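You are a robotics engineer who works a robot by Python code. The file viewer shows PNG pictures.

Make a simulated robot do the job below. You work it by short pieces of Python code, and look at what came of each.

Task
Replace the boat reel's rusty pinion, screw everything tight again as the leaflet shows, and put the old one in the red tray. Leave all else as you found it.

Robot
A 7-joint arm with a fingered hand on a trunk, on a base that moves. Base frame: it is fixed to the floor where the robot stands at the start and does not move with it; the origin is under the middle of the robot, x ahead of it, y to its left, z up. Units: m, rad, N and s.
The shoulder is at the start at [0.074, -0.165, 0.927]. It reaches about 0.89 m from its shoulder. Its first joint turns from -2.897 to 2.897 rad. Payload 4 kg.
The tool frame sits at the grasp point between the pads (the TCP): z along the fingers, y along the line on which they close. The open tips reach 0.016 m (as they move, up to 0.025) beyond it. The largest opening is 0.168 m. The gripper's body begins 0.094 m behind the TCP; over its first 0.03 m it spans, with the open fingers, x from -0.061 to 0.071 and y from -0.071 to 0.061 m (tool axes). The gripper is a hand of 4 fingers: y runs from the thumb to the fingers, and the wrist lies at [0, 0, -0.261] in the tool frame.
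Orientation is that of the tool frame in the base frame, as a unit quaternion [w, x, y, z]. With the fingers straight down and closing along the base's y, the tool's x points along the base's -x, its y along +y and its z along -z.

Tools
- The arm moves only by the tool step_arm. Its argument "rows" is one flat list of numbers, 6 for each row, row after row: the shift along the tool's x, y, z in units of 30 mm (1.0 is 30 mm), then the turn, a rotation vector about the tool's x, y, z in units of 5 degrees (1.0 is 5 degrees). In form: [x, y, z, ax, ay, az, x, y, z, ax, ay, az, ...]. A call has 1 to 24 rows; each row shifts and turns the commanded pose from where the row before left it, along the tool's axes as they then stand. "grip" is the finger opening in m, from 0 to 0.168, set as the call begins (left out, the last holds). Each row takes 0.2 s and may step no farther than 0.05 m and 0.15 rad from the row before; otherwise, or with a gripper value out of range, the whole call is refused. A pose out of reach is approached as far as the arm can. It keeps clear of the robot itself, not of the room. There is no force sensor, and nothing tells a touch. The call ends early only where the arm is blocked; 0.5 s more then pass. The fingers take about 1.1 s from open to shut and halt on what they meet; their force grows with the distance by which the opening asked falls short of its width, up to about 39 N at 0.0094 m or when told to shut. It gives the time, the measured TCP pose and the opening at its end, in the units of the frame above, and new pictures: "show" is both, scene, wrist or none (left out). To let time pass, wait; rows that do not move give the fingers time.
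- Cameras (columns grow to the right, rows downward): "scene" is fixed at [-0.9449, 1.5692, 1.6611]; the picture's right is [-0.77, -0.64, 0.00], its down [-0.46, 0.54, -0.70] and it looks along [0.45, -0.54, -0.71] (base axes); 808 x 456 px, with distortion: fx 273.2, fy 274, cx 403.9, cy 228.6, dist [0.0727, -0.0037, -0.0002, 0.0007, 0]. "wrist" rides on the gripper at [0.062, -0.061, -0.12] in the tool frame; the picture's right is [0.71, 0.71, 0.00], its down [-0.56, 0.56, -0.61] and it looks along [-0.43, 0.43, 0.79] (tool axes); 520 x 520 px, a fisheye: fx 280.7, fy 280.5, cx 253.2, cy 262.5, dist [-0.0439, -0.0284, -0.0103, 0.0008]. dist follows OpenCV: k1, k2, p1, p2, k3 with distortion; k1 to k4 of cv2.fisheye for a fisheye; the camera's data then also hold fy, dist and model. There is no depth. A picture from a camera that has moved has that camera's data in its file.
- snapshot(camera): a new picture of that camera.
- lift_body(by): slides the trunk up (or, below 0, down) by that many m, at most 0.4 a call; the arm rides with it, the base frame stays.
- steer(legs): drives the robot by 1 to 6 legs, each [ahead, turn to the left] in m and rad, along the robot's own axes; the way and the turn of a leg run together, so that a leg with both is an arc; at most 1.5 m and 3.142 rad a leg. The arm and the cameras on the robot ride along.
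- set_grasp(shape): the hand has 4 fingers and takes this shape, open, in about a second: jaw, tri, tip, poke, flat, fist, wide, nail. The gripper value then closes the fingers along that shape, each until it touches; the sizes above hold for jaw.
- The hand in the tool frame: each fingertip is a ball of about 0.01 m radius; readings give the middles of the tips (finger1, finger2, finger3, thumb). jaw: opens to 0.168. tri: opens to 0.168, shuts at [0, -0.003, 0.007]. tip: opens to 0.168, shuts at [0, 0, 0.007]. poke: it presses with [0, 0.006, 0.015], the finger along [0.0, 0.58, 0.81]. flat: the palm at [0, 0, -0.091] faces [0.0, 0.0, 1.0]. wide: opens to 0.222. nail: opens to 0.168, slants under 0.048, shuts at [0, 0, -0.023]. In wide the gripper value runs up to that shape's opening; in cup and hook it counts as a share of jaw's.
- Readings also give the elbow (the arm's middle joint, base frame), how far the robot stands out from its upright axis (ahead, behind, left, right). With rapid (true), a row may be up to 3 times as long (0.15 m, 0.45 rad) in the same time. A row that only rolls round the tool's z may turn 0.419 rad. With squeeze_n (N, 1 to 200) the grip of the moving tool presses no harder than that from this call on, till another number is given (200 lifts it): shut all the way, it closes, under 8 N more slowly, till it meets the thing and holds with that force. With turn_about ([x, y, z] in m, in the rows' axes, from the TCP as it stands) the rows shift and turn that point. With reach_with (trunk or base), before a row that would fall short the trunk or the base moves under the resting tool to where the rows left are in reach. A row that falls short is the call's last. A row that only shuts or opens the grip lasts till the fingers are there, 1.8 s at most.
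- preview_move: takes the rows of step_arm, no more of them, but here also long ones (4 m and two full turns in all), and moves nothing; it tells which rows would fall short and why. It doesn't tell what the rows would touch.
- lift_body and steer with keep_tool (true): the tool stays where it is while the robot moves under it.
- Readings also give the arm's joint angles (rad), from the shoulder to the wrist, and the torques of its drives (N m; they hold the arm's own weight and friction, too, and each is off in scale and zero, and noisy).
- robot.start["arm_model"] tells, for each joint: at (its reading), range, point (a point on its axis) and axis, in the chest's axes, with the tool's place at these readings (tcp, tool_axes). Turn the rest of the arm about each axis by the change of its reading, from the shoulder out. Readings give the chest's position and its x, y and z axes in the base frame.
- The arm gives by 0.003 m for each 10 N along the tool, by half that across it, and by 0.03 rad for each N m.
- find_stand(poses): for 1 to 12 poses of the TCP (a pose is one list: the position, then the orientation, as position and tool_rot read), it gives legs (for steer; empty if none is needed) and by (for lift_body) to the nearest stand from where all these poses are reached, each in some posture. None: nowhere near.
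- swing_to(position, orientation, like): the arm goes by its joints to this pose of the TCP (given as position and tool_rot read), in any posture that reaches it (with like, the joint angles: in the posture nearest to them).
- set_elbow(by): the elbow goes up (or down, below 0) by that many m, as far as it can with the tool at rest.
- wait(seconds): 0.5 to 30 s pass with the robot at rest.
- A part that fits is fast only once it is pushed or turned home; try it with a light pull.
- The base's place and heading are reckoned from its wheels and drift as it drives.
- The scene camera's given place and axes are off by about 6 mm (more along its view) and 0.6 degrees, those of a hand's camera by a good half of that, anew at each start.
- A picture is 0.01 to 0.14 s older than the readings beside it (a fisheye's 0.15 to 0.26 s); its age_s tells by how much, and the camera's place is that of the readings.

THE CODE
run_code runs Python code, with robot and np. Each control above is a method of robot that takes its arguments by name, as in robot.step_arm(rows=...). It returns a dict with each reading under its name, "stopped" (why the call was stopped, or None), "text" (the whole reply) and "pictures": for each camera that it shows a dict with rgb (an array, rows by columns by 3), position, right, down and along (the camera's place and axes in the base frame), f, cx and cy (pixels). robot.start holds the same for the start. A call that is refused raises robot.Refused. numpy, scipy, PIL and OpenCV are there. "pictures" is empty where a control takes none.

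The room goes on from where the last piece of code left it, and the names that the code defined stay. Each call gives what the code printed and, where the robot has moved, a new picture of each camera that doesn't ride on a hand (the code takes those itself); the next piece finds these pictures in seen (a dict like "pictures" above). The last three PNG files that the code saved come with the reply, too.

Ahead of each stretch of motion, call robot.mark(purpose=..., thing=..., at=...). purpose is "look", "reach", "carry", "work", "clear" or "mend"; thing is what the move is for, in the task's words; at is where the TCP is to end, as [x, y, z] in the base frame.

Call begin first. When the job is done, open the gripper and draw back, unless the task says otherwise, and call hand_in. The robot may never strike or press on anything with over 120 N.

Request:
begin()

```text
The code runs in /workdir/runs/start0.
clock: 0.0
position: [0.3102, -0.23, 1.0429]
tool_rot: [0.0, 0.0, 1.0, 0.001]
grip_width: 0.1678
shape: jaw
fingertips: [[0.0928, 0.0005, 0.0069], [0.0004, 0.0929, 0.007], [-0.0928, -0.0001, 0.0069], [-0.0005, -0.0933, 0.0074]]
joint angles: [1.485, -1.121, -0.284, 1.859, -0.318, 1.567, -1.616]
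joint torques: [0.09, -0.03, -7.27, -6.42, -0.04, -0.06, -0.01]
elbow: [0.0394, -0.1506, 1.2689]
trunk travel left (down, up): [-0.491, 0.099]
robot x, y, heading: [-0.0005, -0.0021, 0.003]
stands out: [0.415, 0.255, 0.267, 0.335]
chest position: [-0.0003, -0.0001, 1.0057]
chest axes: [[1.0, 0.0, 0.0], [0.0, 1.0, 0.0], [0.0, 0.0, 1.0]]
at 0 s; pictures: scene
```

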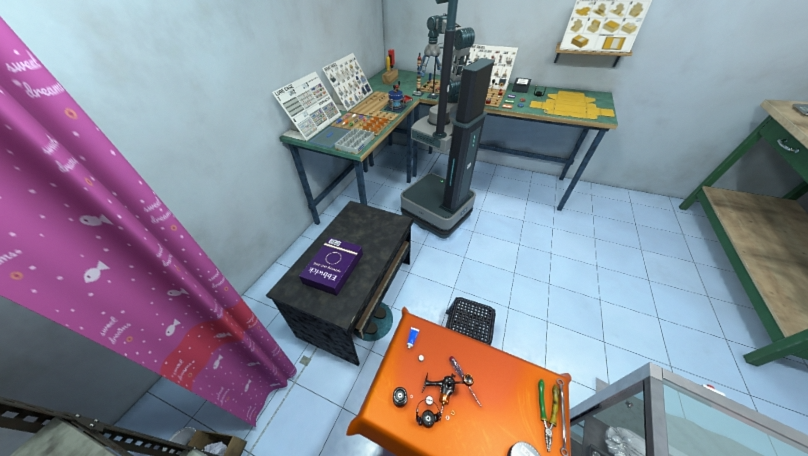

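```python
from PIL import Image
import cv2, json
print({k:(v if k!='pictures' else list(v)) for k,v in robot.start.items()})
s=robot.snapshot(camera='scene'); w=robot.snapshot(camera='wrist')
ps=s['pictures']['scene']; pw=w['pictures']['wrist']
print({k:v for k,v in pw.items() if k!='rgb'})
print({k:v for k,v in ps.items() if k!='rgb'})
Image.fromarray(ps['rgb'][0:230,260:640]).resize((1520,920),Image.BICUBIC).save('s.png')
Image.fromarray(pw['rgb']).resize((1040,1040),Image.BICUBIC).save('w.png')
```

```text
{'stopped': None, 'text': 'clock: 0.0\nposition: [0.3102, -0.23, 1.0429]\ntool_rot: [0.0, 0.0, 1.0, 0.001]\ngrip_width: 0.1678\nshape: jaw\nfingertips: [[0.0928, 0.0005, 0.0069], [0.0004, 0.0929, 0.007], [-0.0928, -0.0001, 0.0069], [-0.0005, -0.0933, 0.0074]]\njoint angles: [1.485, -1.121, -0.284, 1.859, -0.318, 1.567, -1.616]\njoint torques: [0.09, -0.03, -7.27, -6.42, -0.04, -0.06, -0.01]\nelbow: [0.0394, -0.1506, 1.2689]\ntrunk travel left (down, up): [-0.491, 0.099]\nrobot x, y, heading: [-0.0005, -0.0021, 0.003]\nstands out: [0.415, 0.255, 0.267, 0.335]\nchest position: [-0.0003, -0.0001, 1.0057]\nchest axes: [[1.0, 0.0, 0.0], [0.0, 1.0, 0.0], [0.0, 0.0, 1.0]]', 'clock': 0.0, 'position': [0.3102, -0.23, 1.0429], 'tool_rot': [0.0, 0.0, 1.0, 0.001], 'grip_width': 0.1678, 'shape': 'jaw', 'fingertips': [[0.0928, 0.0005, 0.0069], [0.0004, 0.0929, 0.007], [-0.0928, -0.0001, 0.0069], [-0.0005, -0.0933, 0.0074]], 'joint angles': [1.485, -1.121, -0.284, 1.859, -0.318, 1.567, -1.616], 'joint torques': [0.09, -0.03, -7.27, -6.42, -0.04, -0.06, -0.01], 'elbow': [0.0394, -0.1506, 1.2689], 'trunk travel left (down, up)': [-0.491, 0.099], 'robot x, y, heading': [-0.0005, -0.0021, 0.003], 'stands out': [0.415, 0.255, 0.267, 0.335], 'chest position': [-0.0003, -0.0001, 1.0057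], 'chest axes': [[1.0, 0.0, 0.0], [0.0, 1.0, 0.0], [0.0, 0.0, 1.0]], 'pictures': ['scene', 'wrist'], 'arm_model': {'at': [1.48493, -1.1212, -0.28379, 1.85825, -0.318, 1.56713, -1.61652], 'range': [[-2.86234, 2.86234], [-2.35619, 2.35619], [-1.46608, 2.05949], [0.03491, 2.56563], [-1.46608, 1.46608], [-2.00713, 2.00713], [-3.00197, 3.00197]], 'point': [[0.06, 0.0, -0.1597], [0.0743, -0.1653, -0.0797], [0.0743, -0.1653, 0.0001], [0.0379, -0.1515, 0.2619], [0.2357, -0.2268, 0.2971], [0.3105, -0.2302, 0.2968], [0.3105, -0.2301, 0.2268]], 'axis': [[0.0, 0.0, -1.0], [0.0, 0.0, -1.0], [0.3557, 0.9346, -0.0001], [0.3557, 0.9346, -0.0001], [-0.0034, 0.0013, -1.0], [0.0456, 0.999, 0.0011], [0.0002, 0.0011, -1.0]], 'slides': [False, False, False, False, False, False, False], 'tcp': [0.3106, -0.2299, 0.036], 'tool_axes': [[-1.0, 0.0, -0.0002], [0.0, 1.0, 0.0011], [0.0002, 0.0011, -1.0]]}}
{'position': array([ 0.2486, -0.2932,  1.1626]), 'right': array([-0.7075,  0.7067, -0.0014]), 'down': array([0.5568, 0.5586, 0.6146]), 'along': array([ 0.4351,  0.4342, -0.7888]), 'f': 280.7, 'cx': 253.2, 'cy': 262.5, 'fy': 280.5, 'dist': array([-0.0439, -0.0284, -0.0103,  0.0008]), 'model': 'fisheye', 'age_s': 0.249}
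{'position': array([-0.9449,  1.5692,  1.6611]), 'right': array([-0.7664, -0.6424,  0.    ]), 'down': array([-0.456 ,  0.544 , -0.7044]), 'along': array([ 0.4525, -0.5398, -0.7098]), 'f': 273.2, 'cx': 403.9, 'cy': 228.6, 'fy': 274.0, 'dist': array([ 0.0727, -0.0037, -0.0002,  0.0007,  0.    ]), 'model': 'radial', 'age_s': 0.048}
at 0 s; pictures: s.png, w.png
```

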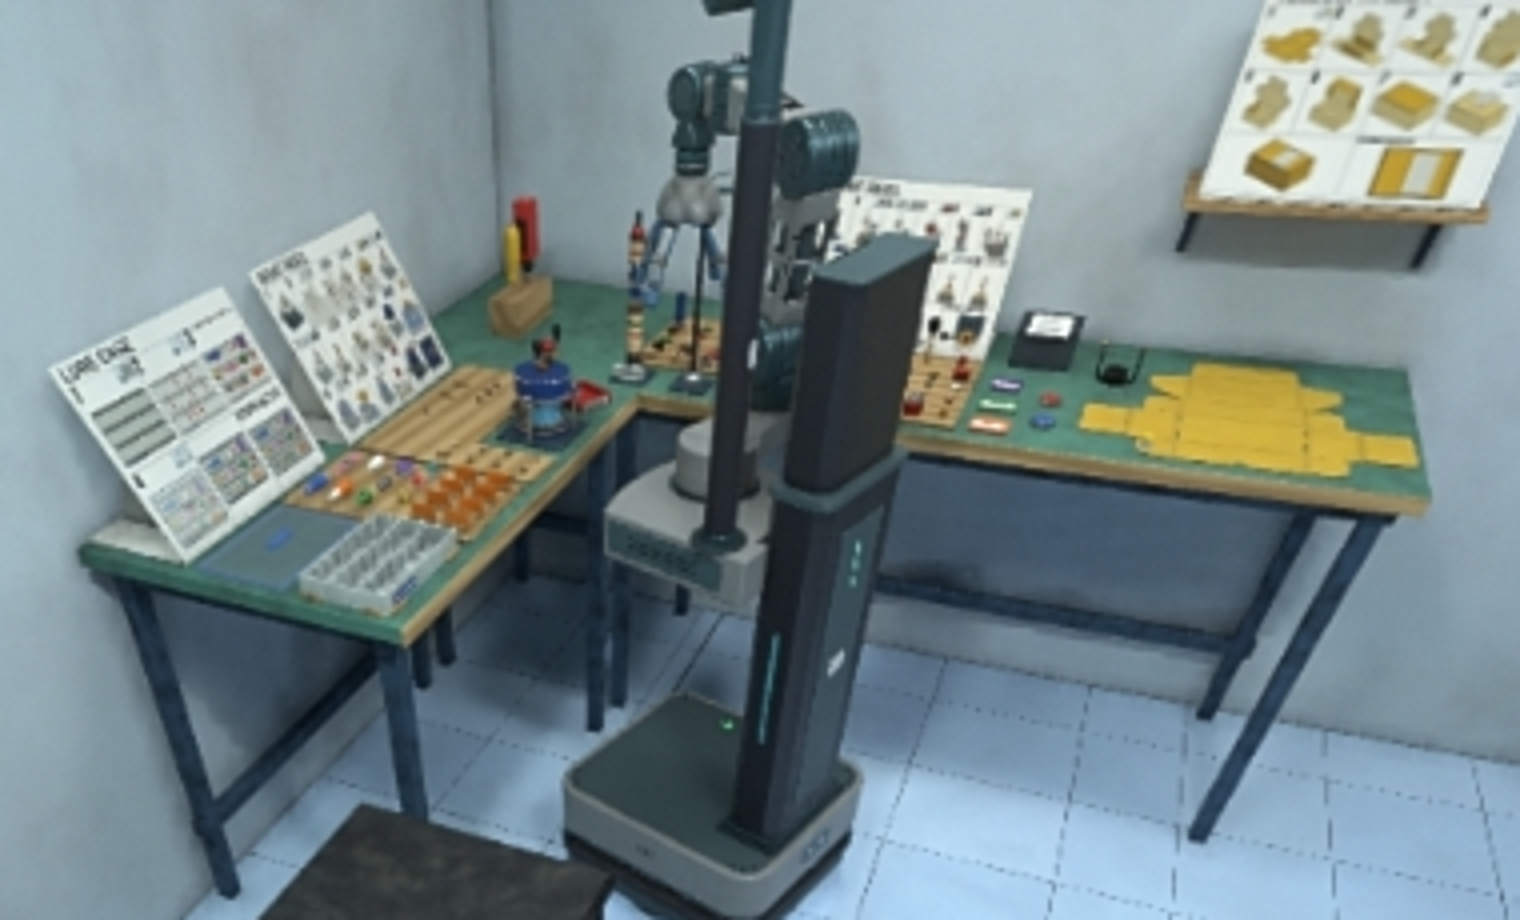

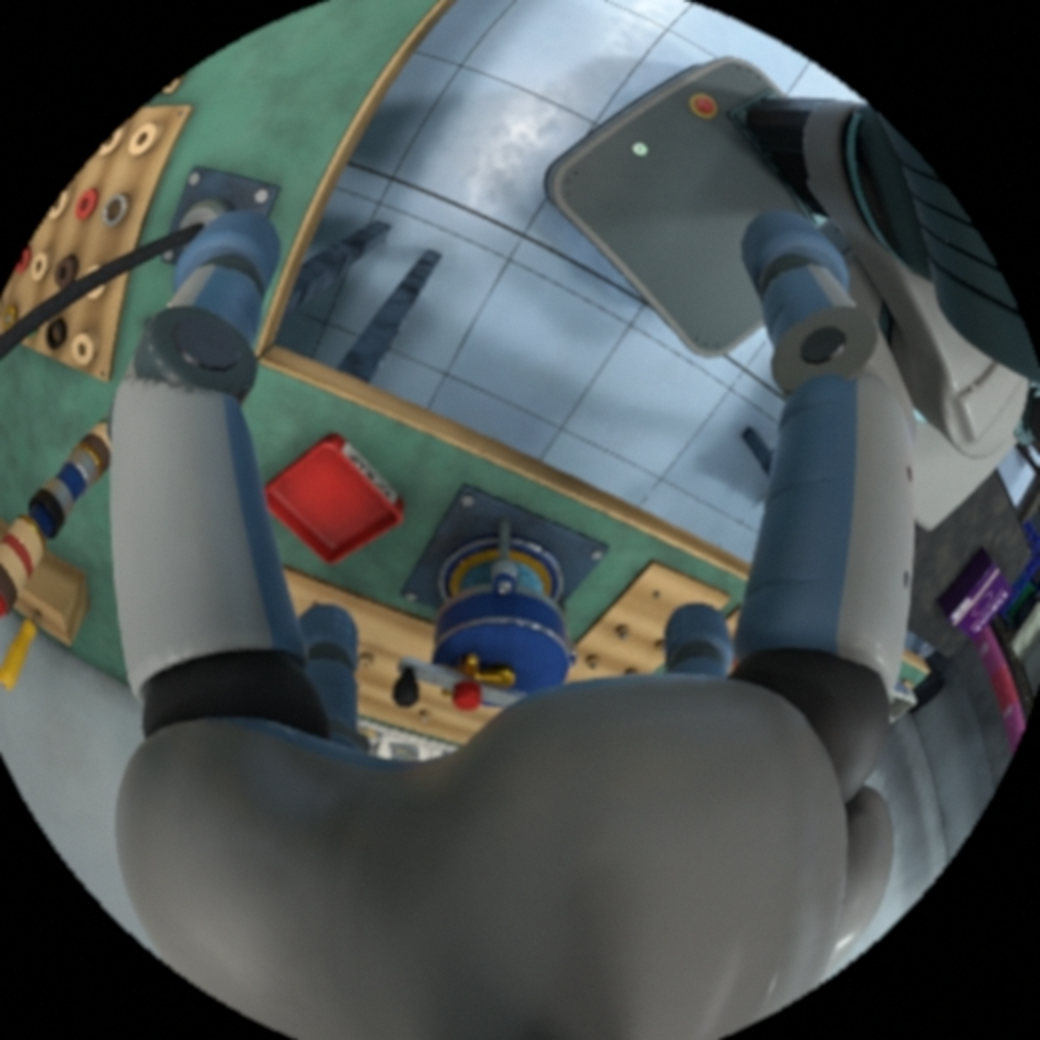

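```python
from scipy.spatial.transform import Rotation as Rot
import time
def camR(p): 
    R=np.array([p['right'],p['down'],p['along']],float).T
    u,_,vt=np.linalg.svd(R); return u@vt
def K(p): return np.array([[p['f'],0,p['cx']],[0,p['fy'],p['cy']],[0,0,1.]])
def ray(p,uv):
    uv=np.array(uv,float).reshape(-1,2)
    if p['model']=='fisheye':
        x=(uv[:,0]-p['cx'])/p['f']; y=(uv[:,1]-p['cy'])/p['fy']
        td=np.hypot(x,y); k=p['dist']; t=td.copy()
        for i in range(20):
            f=t*(1+k[0]*t**2+k[1]*t**4+k[2]*t**6+k[3]*t**8)-td
            df=1+3*k[0]*t**2+5*k[1]*t**4+7*k[2]*t**6+9*k[3]*t**8
            t=t-f/df
        s=np.sin(t)/np.maximum(td,1e-9)
        d=np.stack([x*s,y*s,np.cos(t)],1)
    else:
        n=cv2.undistortPoints(uv.reshape(-1,1,2),K(p),np.array(p['dist'])).reshape(-1,2)
        d=np.c_[n,np.ones(len(n))]; d/=np.linalg.norm(d,axis=1)[:,None]
    d=d@camR(p).T
    return d[0] if len(d)==1 else d
def proj(p,X):
    X=np.array(X,float); sh=X.shape[:-1]
    c=(X.reshape(-1,3)-np.array(p['position']))@camR(p)
    if p['model']=='fisheye':
        r=np.hypot(c[:,0],c[:,1]); t=np.arctan2(r,c[:,2]); k=p['dist']
        td=t*(1+k[0]*t**2+k[1]*t**4+k[2]*t**6+k[3]*t**8)
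        td=np.where(t>1.3,10,td)
        uv=np.stack([p['cx']+p['f']*td*c[:,0]/np.maximum(r,1e-9),p['cy']+p['fy']*td*c[:,1]/np.maximum(r,1e-9)],1)
    else:
        x=c[:,0]/c[:,2]; y=c[:,1]/c[:,2]; k1,k2,p1,p2,k3=p['dist']; r2=x*x+y*y
        g=1+k1*r2+k2*r2**2+k3*r2**3
        uv=np.stack([p['cx']+p['f']*(x*g+2*p1*x*y+p2*(r2+2*x*x)),p['cy']+p['fy']*(y*g+p1*(r2+2*y*y)+2*p2*x*y)],1)
    return uv.reshape(sh+(2,))
def onz(p,uv,z):
    d=ray(p,uv); o=np.array(p['position'])
    if d.ndim==1: return o+d*(z-o[2])/d[2]
    return o+d*((z-o[2])/d[:,2])[:,None]
def tri(obs):
    A=np.zeros((3,3)); b=np.zeros(3)
    for p,uv in obs:
        d=ray(p,uv); M=np.eye(3)-np.outer(d,d); A+=M; b+=M@np.array(p['position'])
    X=np.linalg.solve(A,b)
    return X,[np.round(proj(p,X)-np.array(uv),1) for p,uv in obs]
np.set_printoptions(precision=4,suppress=True,linewidth=160)
def S(u,v): return (260+(u+.5)/4-.5,(v+.5)/4-.5)
def W2(u,v): return ((u+.5)/2-.5,(v+.5)/2-.5)
print('inner corner',tri([(ps,S(636,396)),(pw,W2(268,347))]))
print('red knob',tri([(ps,S(547,347)),(pw,W2(467,695))]))
print('black knob',tri([(ps,S(556,330)),(pw,W2(405,690))]))
print('tray',tri([(ps,S(590,393)),(pw,W2(335,497))]))
print('plate corner',tri([(ps,S(560,452)),(pw,W2(607,548))]))
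for z in (0.75,0.8,0.85):
    print(z,[onz(ps,S(*q),z)[:2] for q in [(636,396),(404,632),(80,548),(350,445),(452,368),(500,275)]])
# average several scene pictures to lessen the grain
def avg(cam,n=8):
    L=[robot.snapshot(camera=cam)['pictures'][cam] for i in range(n)]
    p=dict(L[-1]); p['rgb']=np.mean([l['rgb'].astype(float) for l in L],0).round().astype(np.uint8); return p
ps=avg('scene'); pw=avg('wrist')
Image.fromarray(ps['rgb'][40:130,310:430]).resize((1440,1080),Image.LANCZOS).save('s.png')
Image.fromarray(pw['rgb'][200:400,120:380]).resize((1300,1000),Image.LANCZOS).save('w.png')
```

```text
inner corner (array([ 0.4752, -0.3285,  0.7851]), [array([1.2, 0.7]), array([-1.8,  6.9])])
red knob (array([ 0.5061, -0.0776,  0.9355]), [array([0.3, 0.5]), array([-0.7,  2.3])])
black knob (array([ 0.5205, -0.1212,  0.9488]), [array([0.4, 0.7]), array([-1.1,  3.3])])
tray (array([ 0.5168, -0.2165,  0.8167]), [array([0.2, 0.2]), array([-0.4,  1.2])])
plate corner (array([ 0.4131, -0.0071,  0.794 ]), [array([0.6, 0.5]), array([-0.9,  2.9])])
0.75 [array([ 0.5492, -0.4101]), array([0.2454, 0.5717]), array([0.8526, 0.7458]), array([0.8297, 0.1572]), array([ 0.9638, -0.2692]), array([ 1.3241, -0.8189])]
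0.8 [array([ 0.4672, -0.3015]), array([0.1801, 0.6264]), array([0.7539, 0.791 ]), array([0.7323, 0.2347]), array([ 0.8591, -0.1683]), array([ 1.1996, -0.6878])]
0.85 [array([ 0.3852, -0.1928]), array([0.1147, 0.6812]), array([0.6553, 0.8362]), array([0.6349, 0.3121]), array([ 0.7543, -0.0674]), array([ 1.0751, -0.5568])]
at 0 s; pictures: s.png, w.png
```

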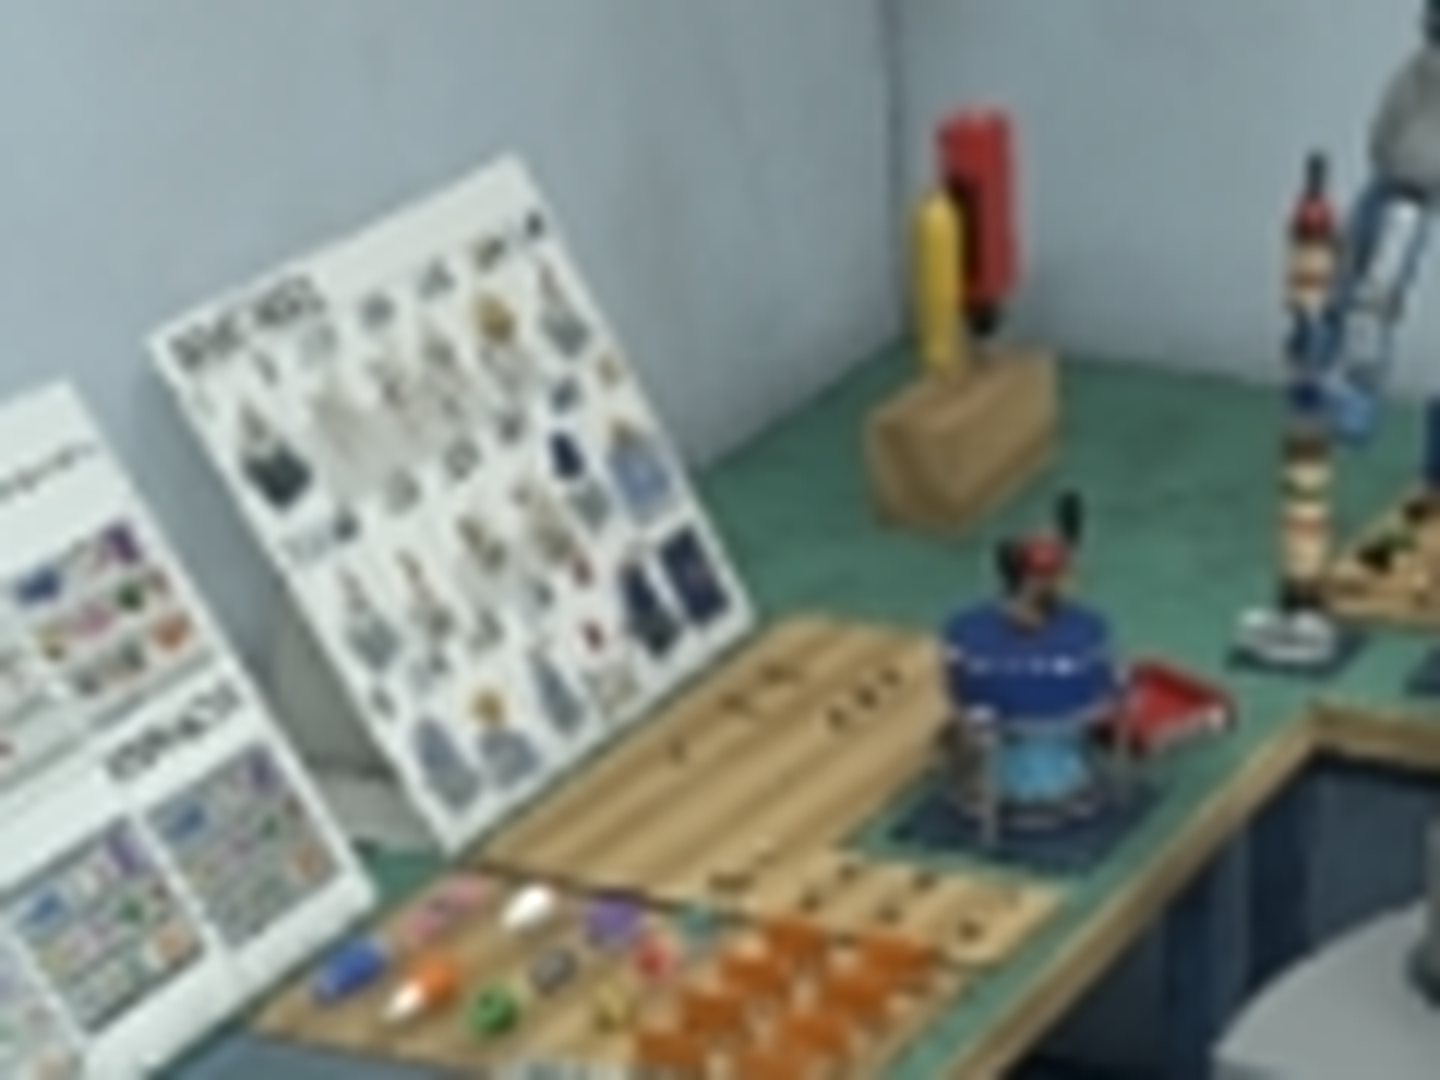

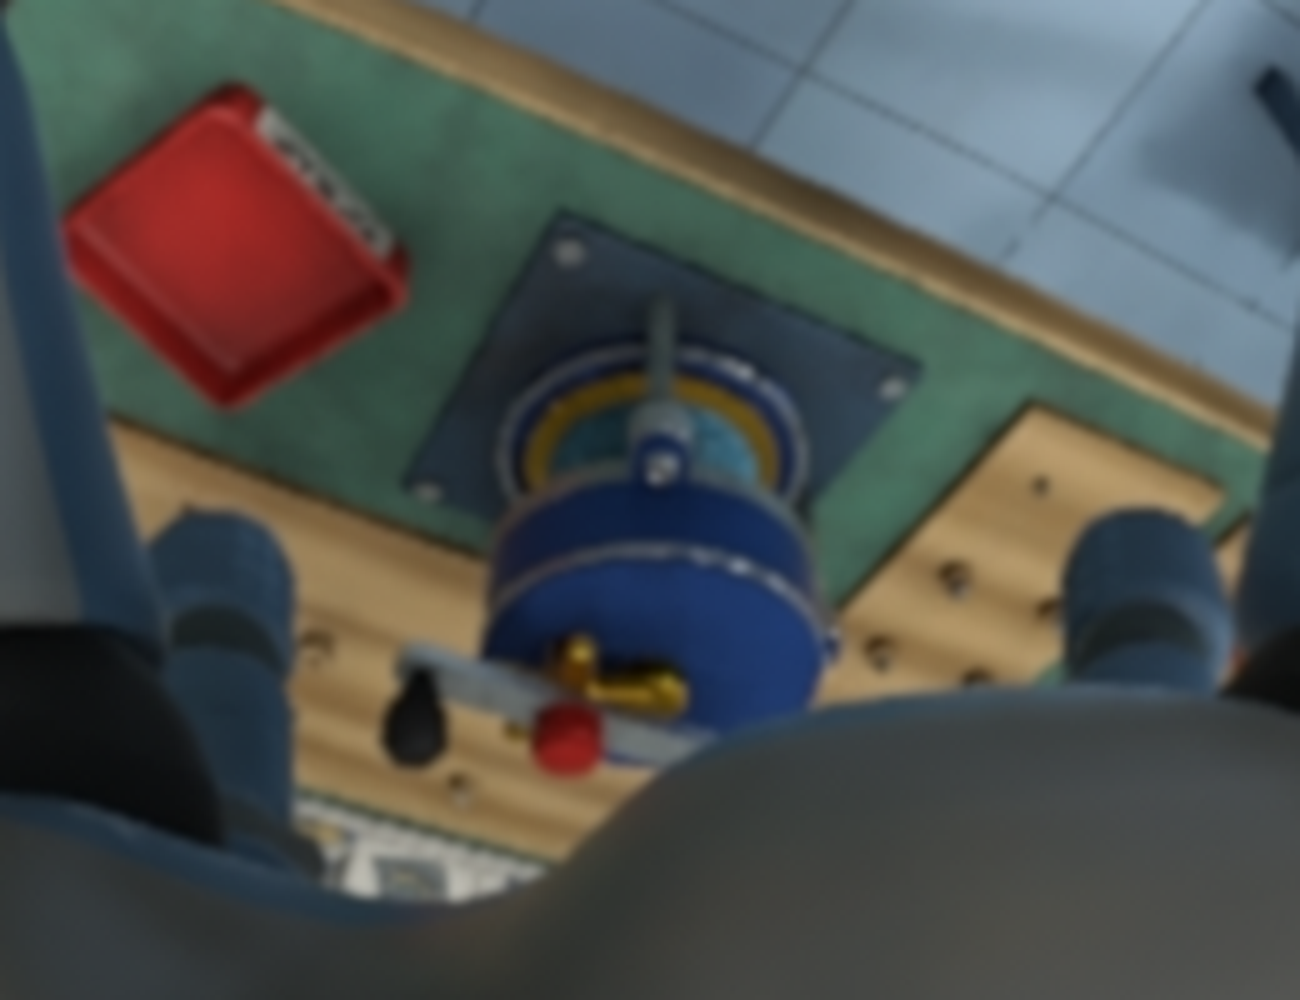

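```python
import pickle, os
from scipy.optimize import least_squares
def Z12(u,v): return (310+(u+.5)/12-.5,40+(v+.5)/12-.5)
BL=onz(ps,Z12(450,855),0.795); BR=onz(ps,Z12(757,622),0.795)
ex=(BR-BL)/np.linalg.norm(BR-BL); nb=np.cross([0,0,1],ex)
def f(q):
    up=np.array([0,0,1])*np.cos(q[0])+nb*np.sin(q[0])
    return np.r_[proj(ps,BL+up*q[1])-Z12(145,345),proj(ps,BR+up*q[1])-Z12(512,152)]
r=least_squares(f,[0.4,0.3]); print(BL,BR,np.degrees(r.x[0]),r.x[1],r.fun,nb)
lean=r.x[0]; Lup=np.array([0,0,1])*np.cos(lean)+nb*np.sin(lean); Lc=(BL+BR)/2+Lup*r.x[1]/2; Ln=np.cross(ex,Lup); print(Lc,Ln)
print('holder',onz(ps,Z12(945,540),0.795),onz(ps,Z12(1057,430),0.795),onz(ps,Z12(875,520),0.795),'rod',onz(ps,Z12(1290,650),0.8))
def quat2R(q): return Rot.from_quat([q[1],q[2],q[3],q[0]]).as_matrix()
def R2quat(R):
    q=Rot.from_matrix(R).as_quat(); return [q[3],q[0],q[1],q[2]]
def Rz(deg): return Rot.from_euler('z',deg,degrees=True).as_matrix()
def Rdown(yaw): return Rz(yaw)@np.diag([-1.,1,-1])
def Rtilt(yaw,tilt):
    az=np.radians(45+yaw); ax=np.array([np.sin(az),-np.cos(az),0])
    return Rot.from_rotvec(ax*np.radians(tilt)).as_matrix()@Rdown(yaw)
CAM=np.array([0.062,-0.061,-0.12])
class St: pass
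st=St(); st.p=np.array([0.31,-0.23,1.043]); st.R=quat2R(robot.start['tool_rot']); st.p=np.array(robot.start['position']); st.last=robot.start
def mkrows(poses,p0=None,R0=None):
    p=st.p.copy() if p0 is None else p0; R=st.R.copy() if R0 is None else R0; rows=[]
    for q,Q in poses:
        rows+=list(R.T@(q-p)/0.03)+list(Rot.from_matrix(R.T@Q).as_rotvec()/np.radians(5)); p,R=q,Q
    return [float(x) for x in rows]
def path(way,v=0.04,w=0.12,roll=0.38,ease=True,p0=None,R0=None,nmin=1):
    # way: list of (p,R); rows evenly spaced along it, eased at both ends
    P=[(st.p if p0 is None else p0,st.R if R0 is None else R0)]+[(np.array(a,float),b) for a,b in way]
    L=[]
    for (a,A),(b,B) in zip(P[:-1],P[1:]):
        rv=Rot.from_matrix(A.T@B).as_rotvec(); d=np.linalg.norm(b-a)
        L.append(max(d/v,np.linalg.norm(rv)/w,1e-6))
    cum=np.r_[0,np.cumsum(L)]; T=cum[-1]
    if ease and T>2:
        n=max(int(np.ceil(T+1.2)),nmin); wts=np.ones(n); wts[0]=0.5; wts[-1]=0.35
    else:
        n=max(int(np.ceil(T-1e-6)),nmin); wts=np.ones(n)
    ss=np.cumsum(wts)/wts.sum()*T; out=[]
    for s in ss:
        i=min(np.searchsorted(cum,s-1e-9)-1,len(L)-1); i=max(i,0); u=min((s-cum[i])/L[i],1)
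        (a,A),(b,B)=P[i],P[i+1]
        out.append((a+(b-a)*u,A@Rot.from_rotvec(Rot.from_matrix(A.T@B).as_rotvec()*u).as_matrix()))
    return out
def report(r):
    Rm=quat2R(r['tool_rot'])
    print('t',r['clock'],'pos',r['position'],'err mm',np.round((np.array(r['position'])-st.p)*1000,1),'rot err deg',np.round(np.degrees(Rot.from_matrix(Rm@st.R.T).as_rotvec()),2),'grip',r['grip_width'],'stopped',r['stopped'])
def run(poses,quiet=False,**kw):
    for i in range(0,len(poses),24):
        ch=poses[i:i+24]
        r=robot.step_arm(rows=mkrows(ch),**kw); st.last=r
        st.p,st.R=ch[-1][0].copy(),ch[-1][1].copy()
        if r['stopped']:
            print('STOPPED',r['text']); st.p=np.array(r['position']); st.R=quat2R(r['tool_rot']); return r
    if not quiet: report(r)
    return r
def go(way,v=0.04,w=0.12,nmin=1,**kw): return run(path(way,v,w,nmin=nmin),**kw)
def prev(way):
    print(robot.preview_move(rows=mkrows([(np.array(a,float),b) for a,b in way]))['text'])
pics={}
def shot(name,n=6):
    p=avg('wrist',n); r=robot.snapshot(camera='wrist'); p['read']={k:v for k,v in r.items() if k not in('pictures','text')}; p['cmd']=(st.p.copy(),st.R.copy()); p['last']={k:v for k,v in st.last.items() if k not in('pictures','text')}
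    pics[name]=p; return p
pw['last']={k:v for k,v in robot.start.items() if k not in('pictures','text')}; pics['start']=pw
R1=Rtilt(-28,18); p1=np.array([0.47,-0.085,1.06])
R2=Rtilt(-28,42); cam2=Lc+Ln*0.27; p2=cam2-R2@CAM; print(cam2,p2)
for t in [[.103,0,.016],[0,.103,.016],[-.103,0,.016],[0,-.103,.016]]:
    X=p2+R2@np.array(t); print(X,(X-Lc)@Ln)
prev([(p1,R1),(p2,R2)])
print(list(robot.snapshot(camera='wrist').keys()))
```

```text
[0.7436 0.2263 0.795 ] [ 0.8735 -0.1824  0.795 ] 30.690259389057 0.30327953010917136 [-0.0489 -0.2235  0.0612  0.2483] [ 0.953   0.3029 -0.    ]
[0.8823 0.0454 0.9254] [-0.8195 -0.2605  0.5104]
holder [ 0.8812 -0.3906  0.795 ] [ 0.9764 -0.6286  0.795 ] [ 0.9495 -0.3873  0.795 ] rod [ 0.5419 -0.3757  0.8   ]
[ 0.661  -0.025   1.0632] [0.7998 0.0167 1.0322]
[0.737  0.0737 0.9716] 0.13527203297760237
[0.8406 0.1053 1.0691] 0.09193725299335581
[ 0.8831 -0.034   1.0691] 0.09332045567987655
[ 0.7796 -0.0656  0.9716] 0.1366552356641231
every row is in reach
fingertips at the last pose, as now bent (base frame): [[0.739, 0.067, 0.983], [0.832, 0.095, 1.071], [0.871, -0.03, 1.071], [0.777, -0.059, 0.983]]
['stopped', 'text', 'taken', 'pictures']
at 0 s; pictures: scene
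```

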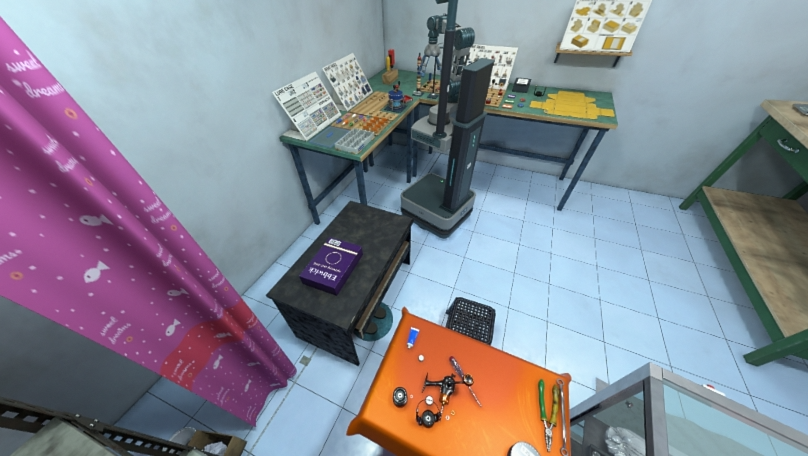

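```python
robot.mark(purpose='look',thing='the leaflet and the boat reel',at=[0.8,0.017,1.032])
R1=Rtilt(-28,18); p1=np.array([0.53,-0.07,1.06])
r=go([(p1,R1)]); print(r['text'])
p=shot('a1')
def show(p,fn='w.png',box=None,s=2,rot=0):
    im=Image.fromarray(p['rgb'])
    if box: im=im.crop(box)
    im=im.resize((int(im.width*s),int(im.height*s)),Image.LANCZOS)
    if rot: im=im.rotate(rot)
    im.save(fn)
show(p,s=2.4)
```

```text
t 2.4 pos [0.5314, -0.0708, 1.0608] err mm [ 1.4 -0.8  0.8] rot err deg [ 0.07  0.   -0.12] grip 0.1678 stopped None
clock: 2.4
position: [0.5314, -0.0708, 1.0608]
tool_rot: [0.134, 0.24, 0.958, 0.081]
grip_width: 0.1678
shape: jaw
fingertips: [[0.0928, 0.0005, 0.0069], [0.0004, 0.0929, 0.007], [-0.0928, -0.0001, 0.0069], [-0.0005, -0.0933, 0.0074]]
joint angles: [1.161, -1.295, 0.047, 1.51, -0.171, 1.271, -0.777]
joint torques: [-0.22, 0.32, -14.25, -6.47, -0.04, -0.41, -0.01]
elbow: [0.1709, -0.1454, 1.268]
joints allow a turn about the tool's z of: [3.665, -3.316]
trunk travel left (down, up): [-0.491, 0.099]
robot x, y, heading: [-0.0005, -0.0021, 0.003]
stands out: [0.629, 0.255, 0.267, 0.267]
chest position: [0.0002, 0.0001, 1.0078]
chest axes: [[1.0, 0.0, 0.0001], [0.0, 1.0, 0.0], [-0.0001, 0.0, 1.0]]
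at 2 s; pictures: scene, w.png
```

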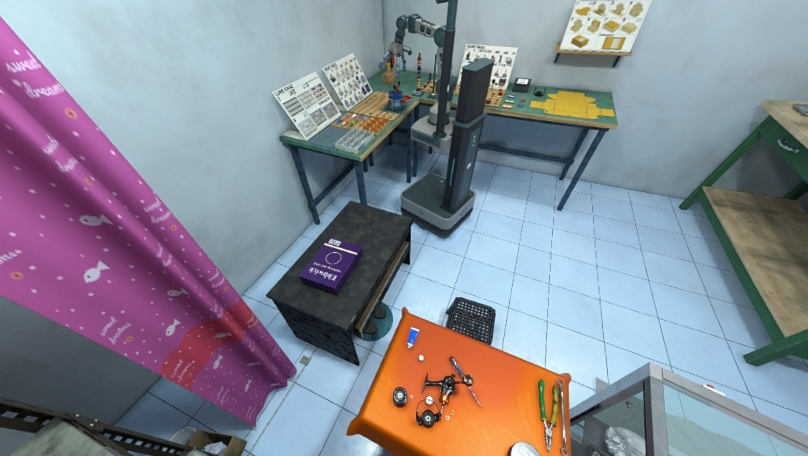

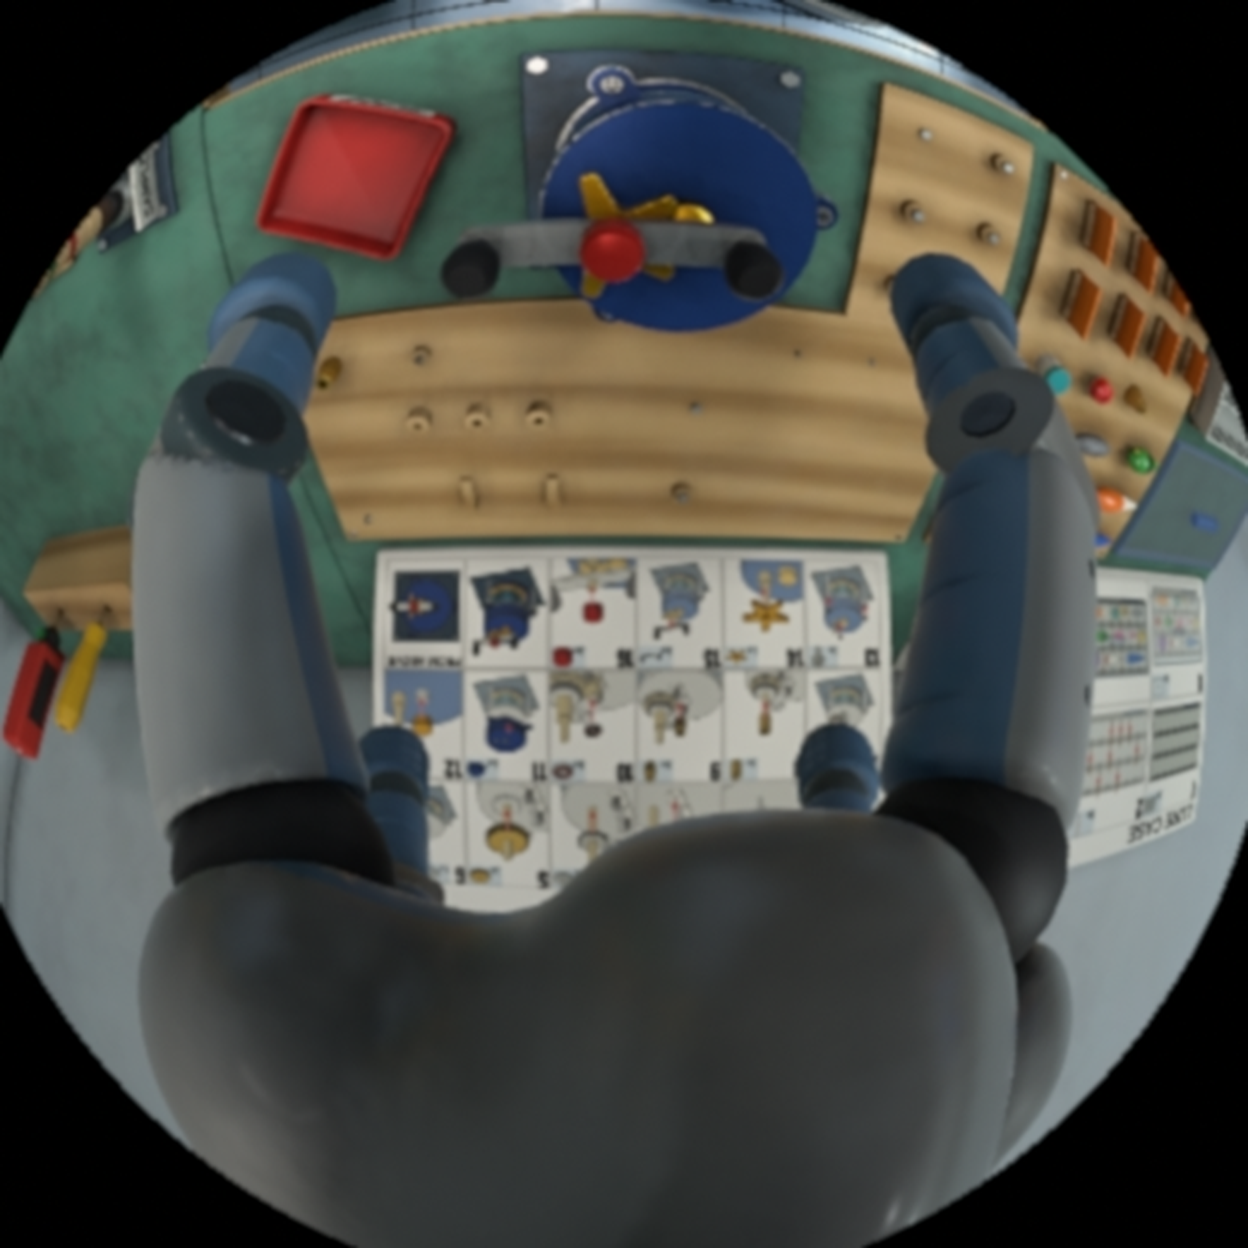

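```python
def fitplane():
    pass
p=pics['a1']
def U(u,v,s=2.4,o=(0,0)): return (o[0]+(u+.5)/s-.5,o[1]+(v+.5)/s-.5)
for nm,q in dict(BR=(378,550),BL=(886,553),edge=(600,14),pin=(330,368),b1=(348,540),b2=(905,541),b3=(846,314),b4=(885,84),b5=(1033,145)).items():
    print(nm,onz(p,U(*q),0.80))
R2=Rtilt(-28,36); cam2=Lc+Ln*0.26-ex*0.085+Lup*0.0; p2=cam2-R2@CAM; print(cam2,p2)
for t in [[.103,0,.016],[0,.103,.016],[-.103,0,.016],[0,-.103,.016]]:
    X=p2+R2@np.array(t); print(X,(X-Lc)@Ln)
robot.mark(purpose='look',thing='the leaflet',at=list(map(float,p2)))
r=go([(p2,R2)])
p=shot('l1',10)
def rect(p,O,e1,e2,w,h,ppm):
    # plane picture: O is the top-left, e1 to the right, e2 downward
    u,v=np.meshgrid((np.arange(int(w*ppm))+.5)/ppm,(np.arange(int(h*ppm))+.5)/ppm)
    X=np.array(O)+u[...,None]*e1+v[...,None]*e2
    m=proj(p,X).astype(np.float32)
    return cv2.remap(p['rgb'],m[...,0],m[...,1],cv2.INTER_LANCZOS4)
def sharp(a,s,k=1.2):
    g=cv2.GaussianBlur(a.astype(np.float32),(0,0),s); return np.clip(a+(a-g)*k,0,255).astype(np.uint8)
Image.fromarray(sharp(rect(p,Lc-ex*0.23+Lup*0.165,ex,-Lup,0.46,0.33,3600),5)).save('w.png')
```

```text
BR [ 0.851  -0.1734  0.8   ]
BL [0.7296 0.2299 0.8   ]
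edge [ 0.4112 -0.1143  0.8   ]
pin [ 0.6744 -0.2153  0.8   ]
b1 [ 0.8446 -0.1995  0.8   ]
b2 [0.7105 0.2373 0.8   ]
b3 [0.5471 0.0782 0.8   ]
b4 [0.3897 0.031  0.8   ]
b5 [0.3592 0.1294 0.8   ]
[0.6435 0.0587 1.0581] [0.7784 0.0992 1.0121]
[0.7098 0.1543 0.9564] 0.1288242773512814
[0.8225 0.1888 1.042 ] 0.07119097380771751
[0.8651 0.0495 1.042 ] 0.07257417649423825
[0.7524 0.015  0.9564] 0.13020748003780214
t 4.5 pos [0.7782, 0.0989, 1.0121] err mm [-0.2 -0.3 -0. ] rot err deg [-0.21  0.07 -0.16] grip 0.1678 stopped None
at 5 s; pictures: scene, w.png
```

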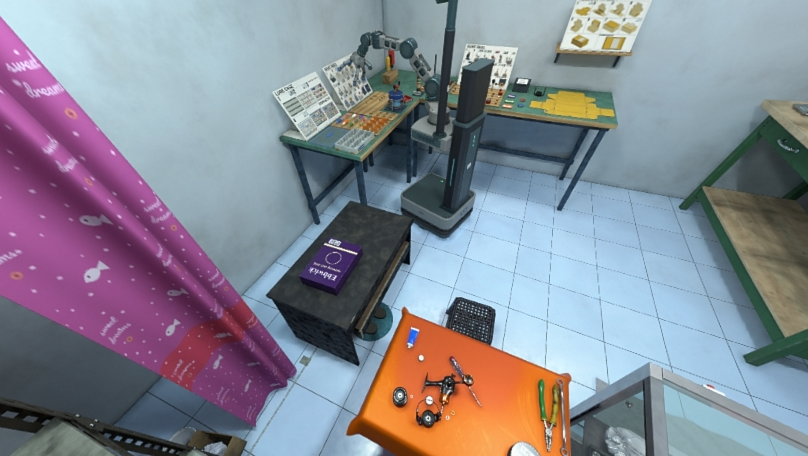

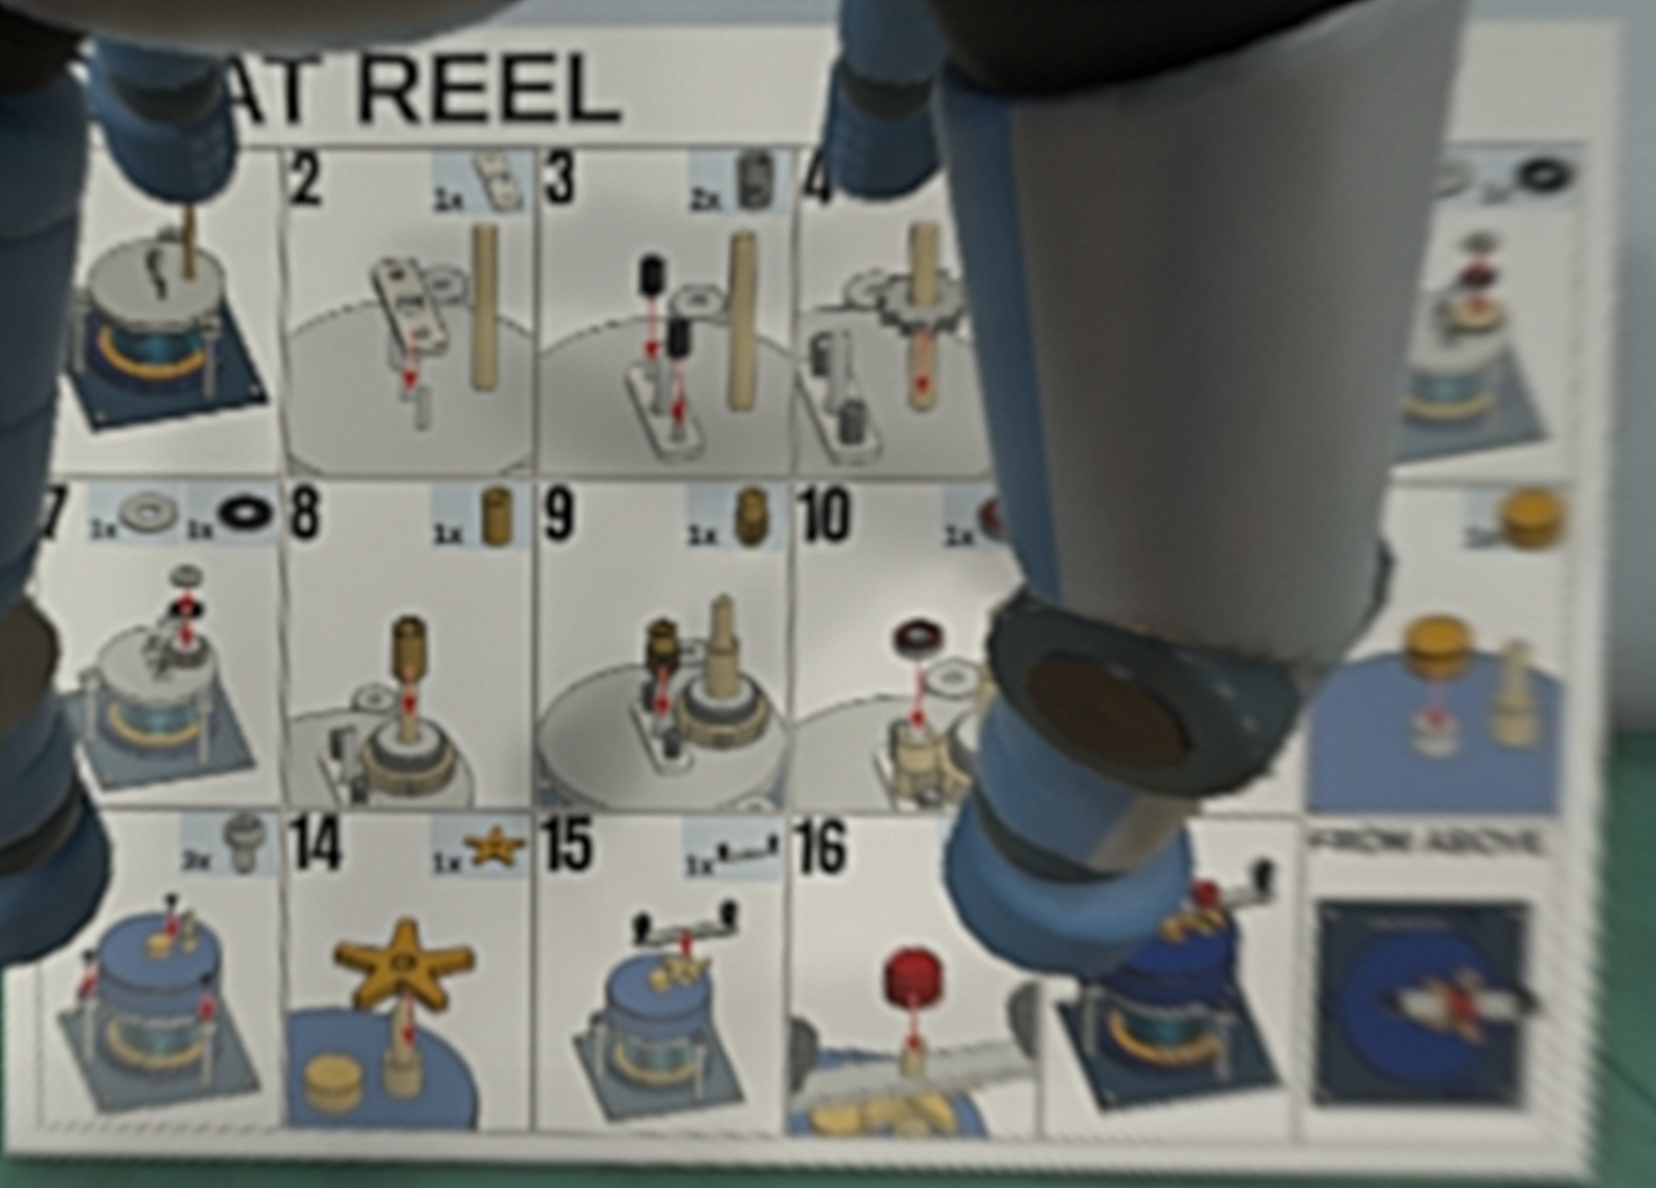

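```python
cam3=Lc+Ln*0.26+ex*0.105; p3=cam3-R2@CAM
prev([(p3,R2)])
robot.mark(purpose='look',thing='the leaflet',at=list(map(float,p3)))
r=go([(p3,R2)])
p=shot('l2',10)
Image.fromarray(sharp(rect(p,Lc-ex*0.04+Lup*0.165,ex,-Lup,0.28,0.33,4500),6)).save('w.png')
show(p,'w2.png',s=2.4,rot=180)
```

```text
every row is in reach
fingertips at the last pose, as now bent (base frame): [[0.77, -0.034, 0.968], [0.872, -0.002, 1.046], [0.91, -0.128, 1.046], [0.808, -0.159, 0.968]]
t 6.2 pos [0.8372, -0.0838, 1.0116] err mm [ 1.2 -1.9 -0.5] rot err deg [-0.31  0.01 -0.31] grip 0.1678 stopped None
at 6 s; pictures: scene, w.png, w2.png
```

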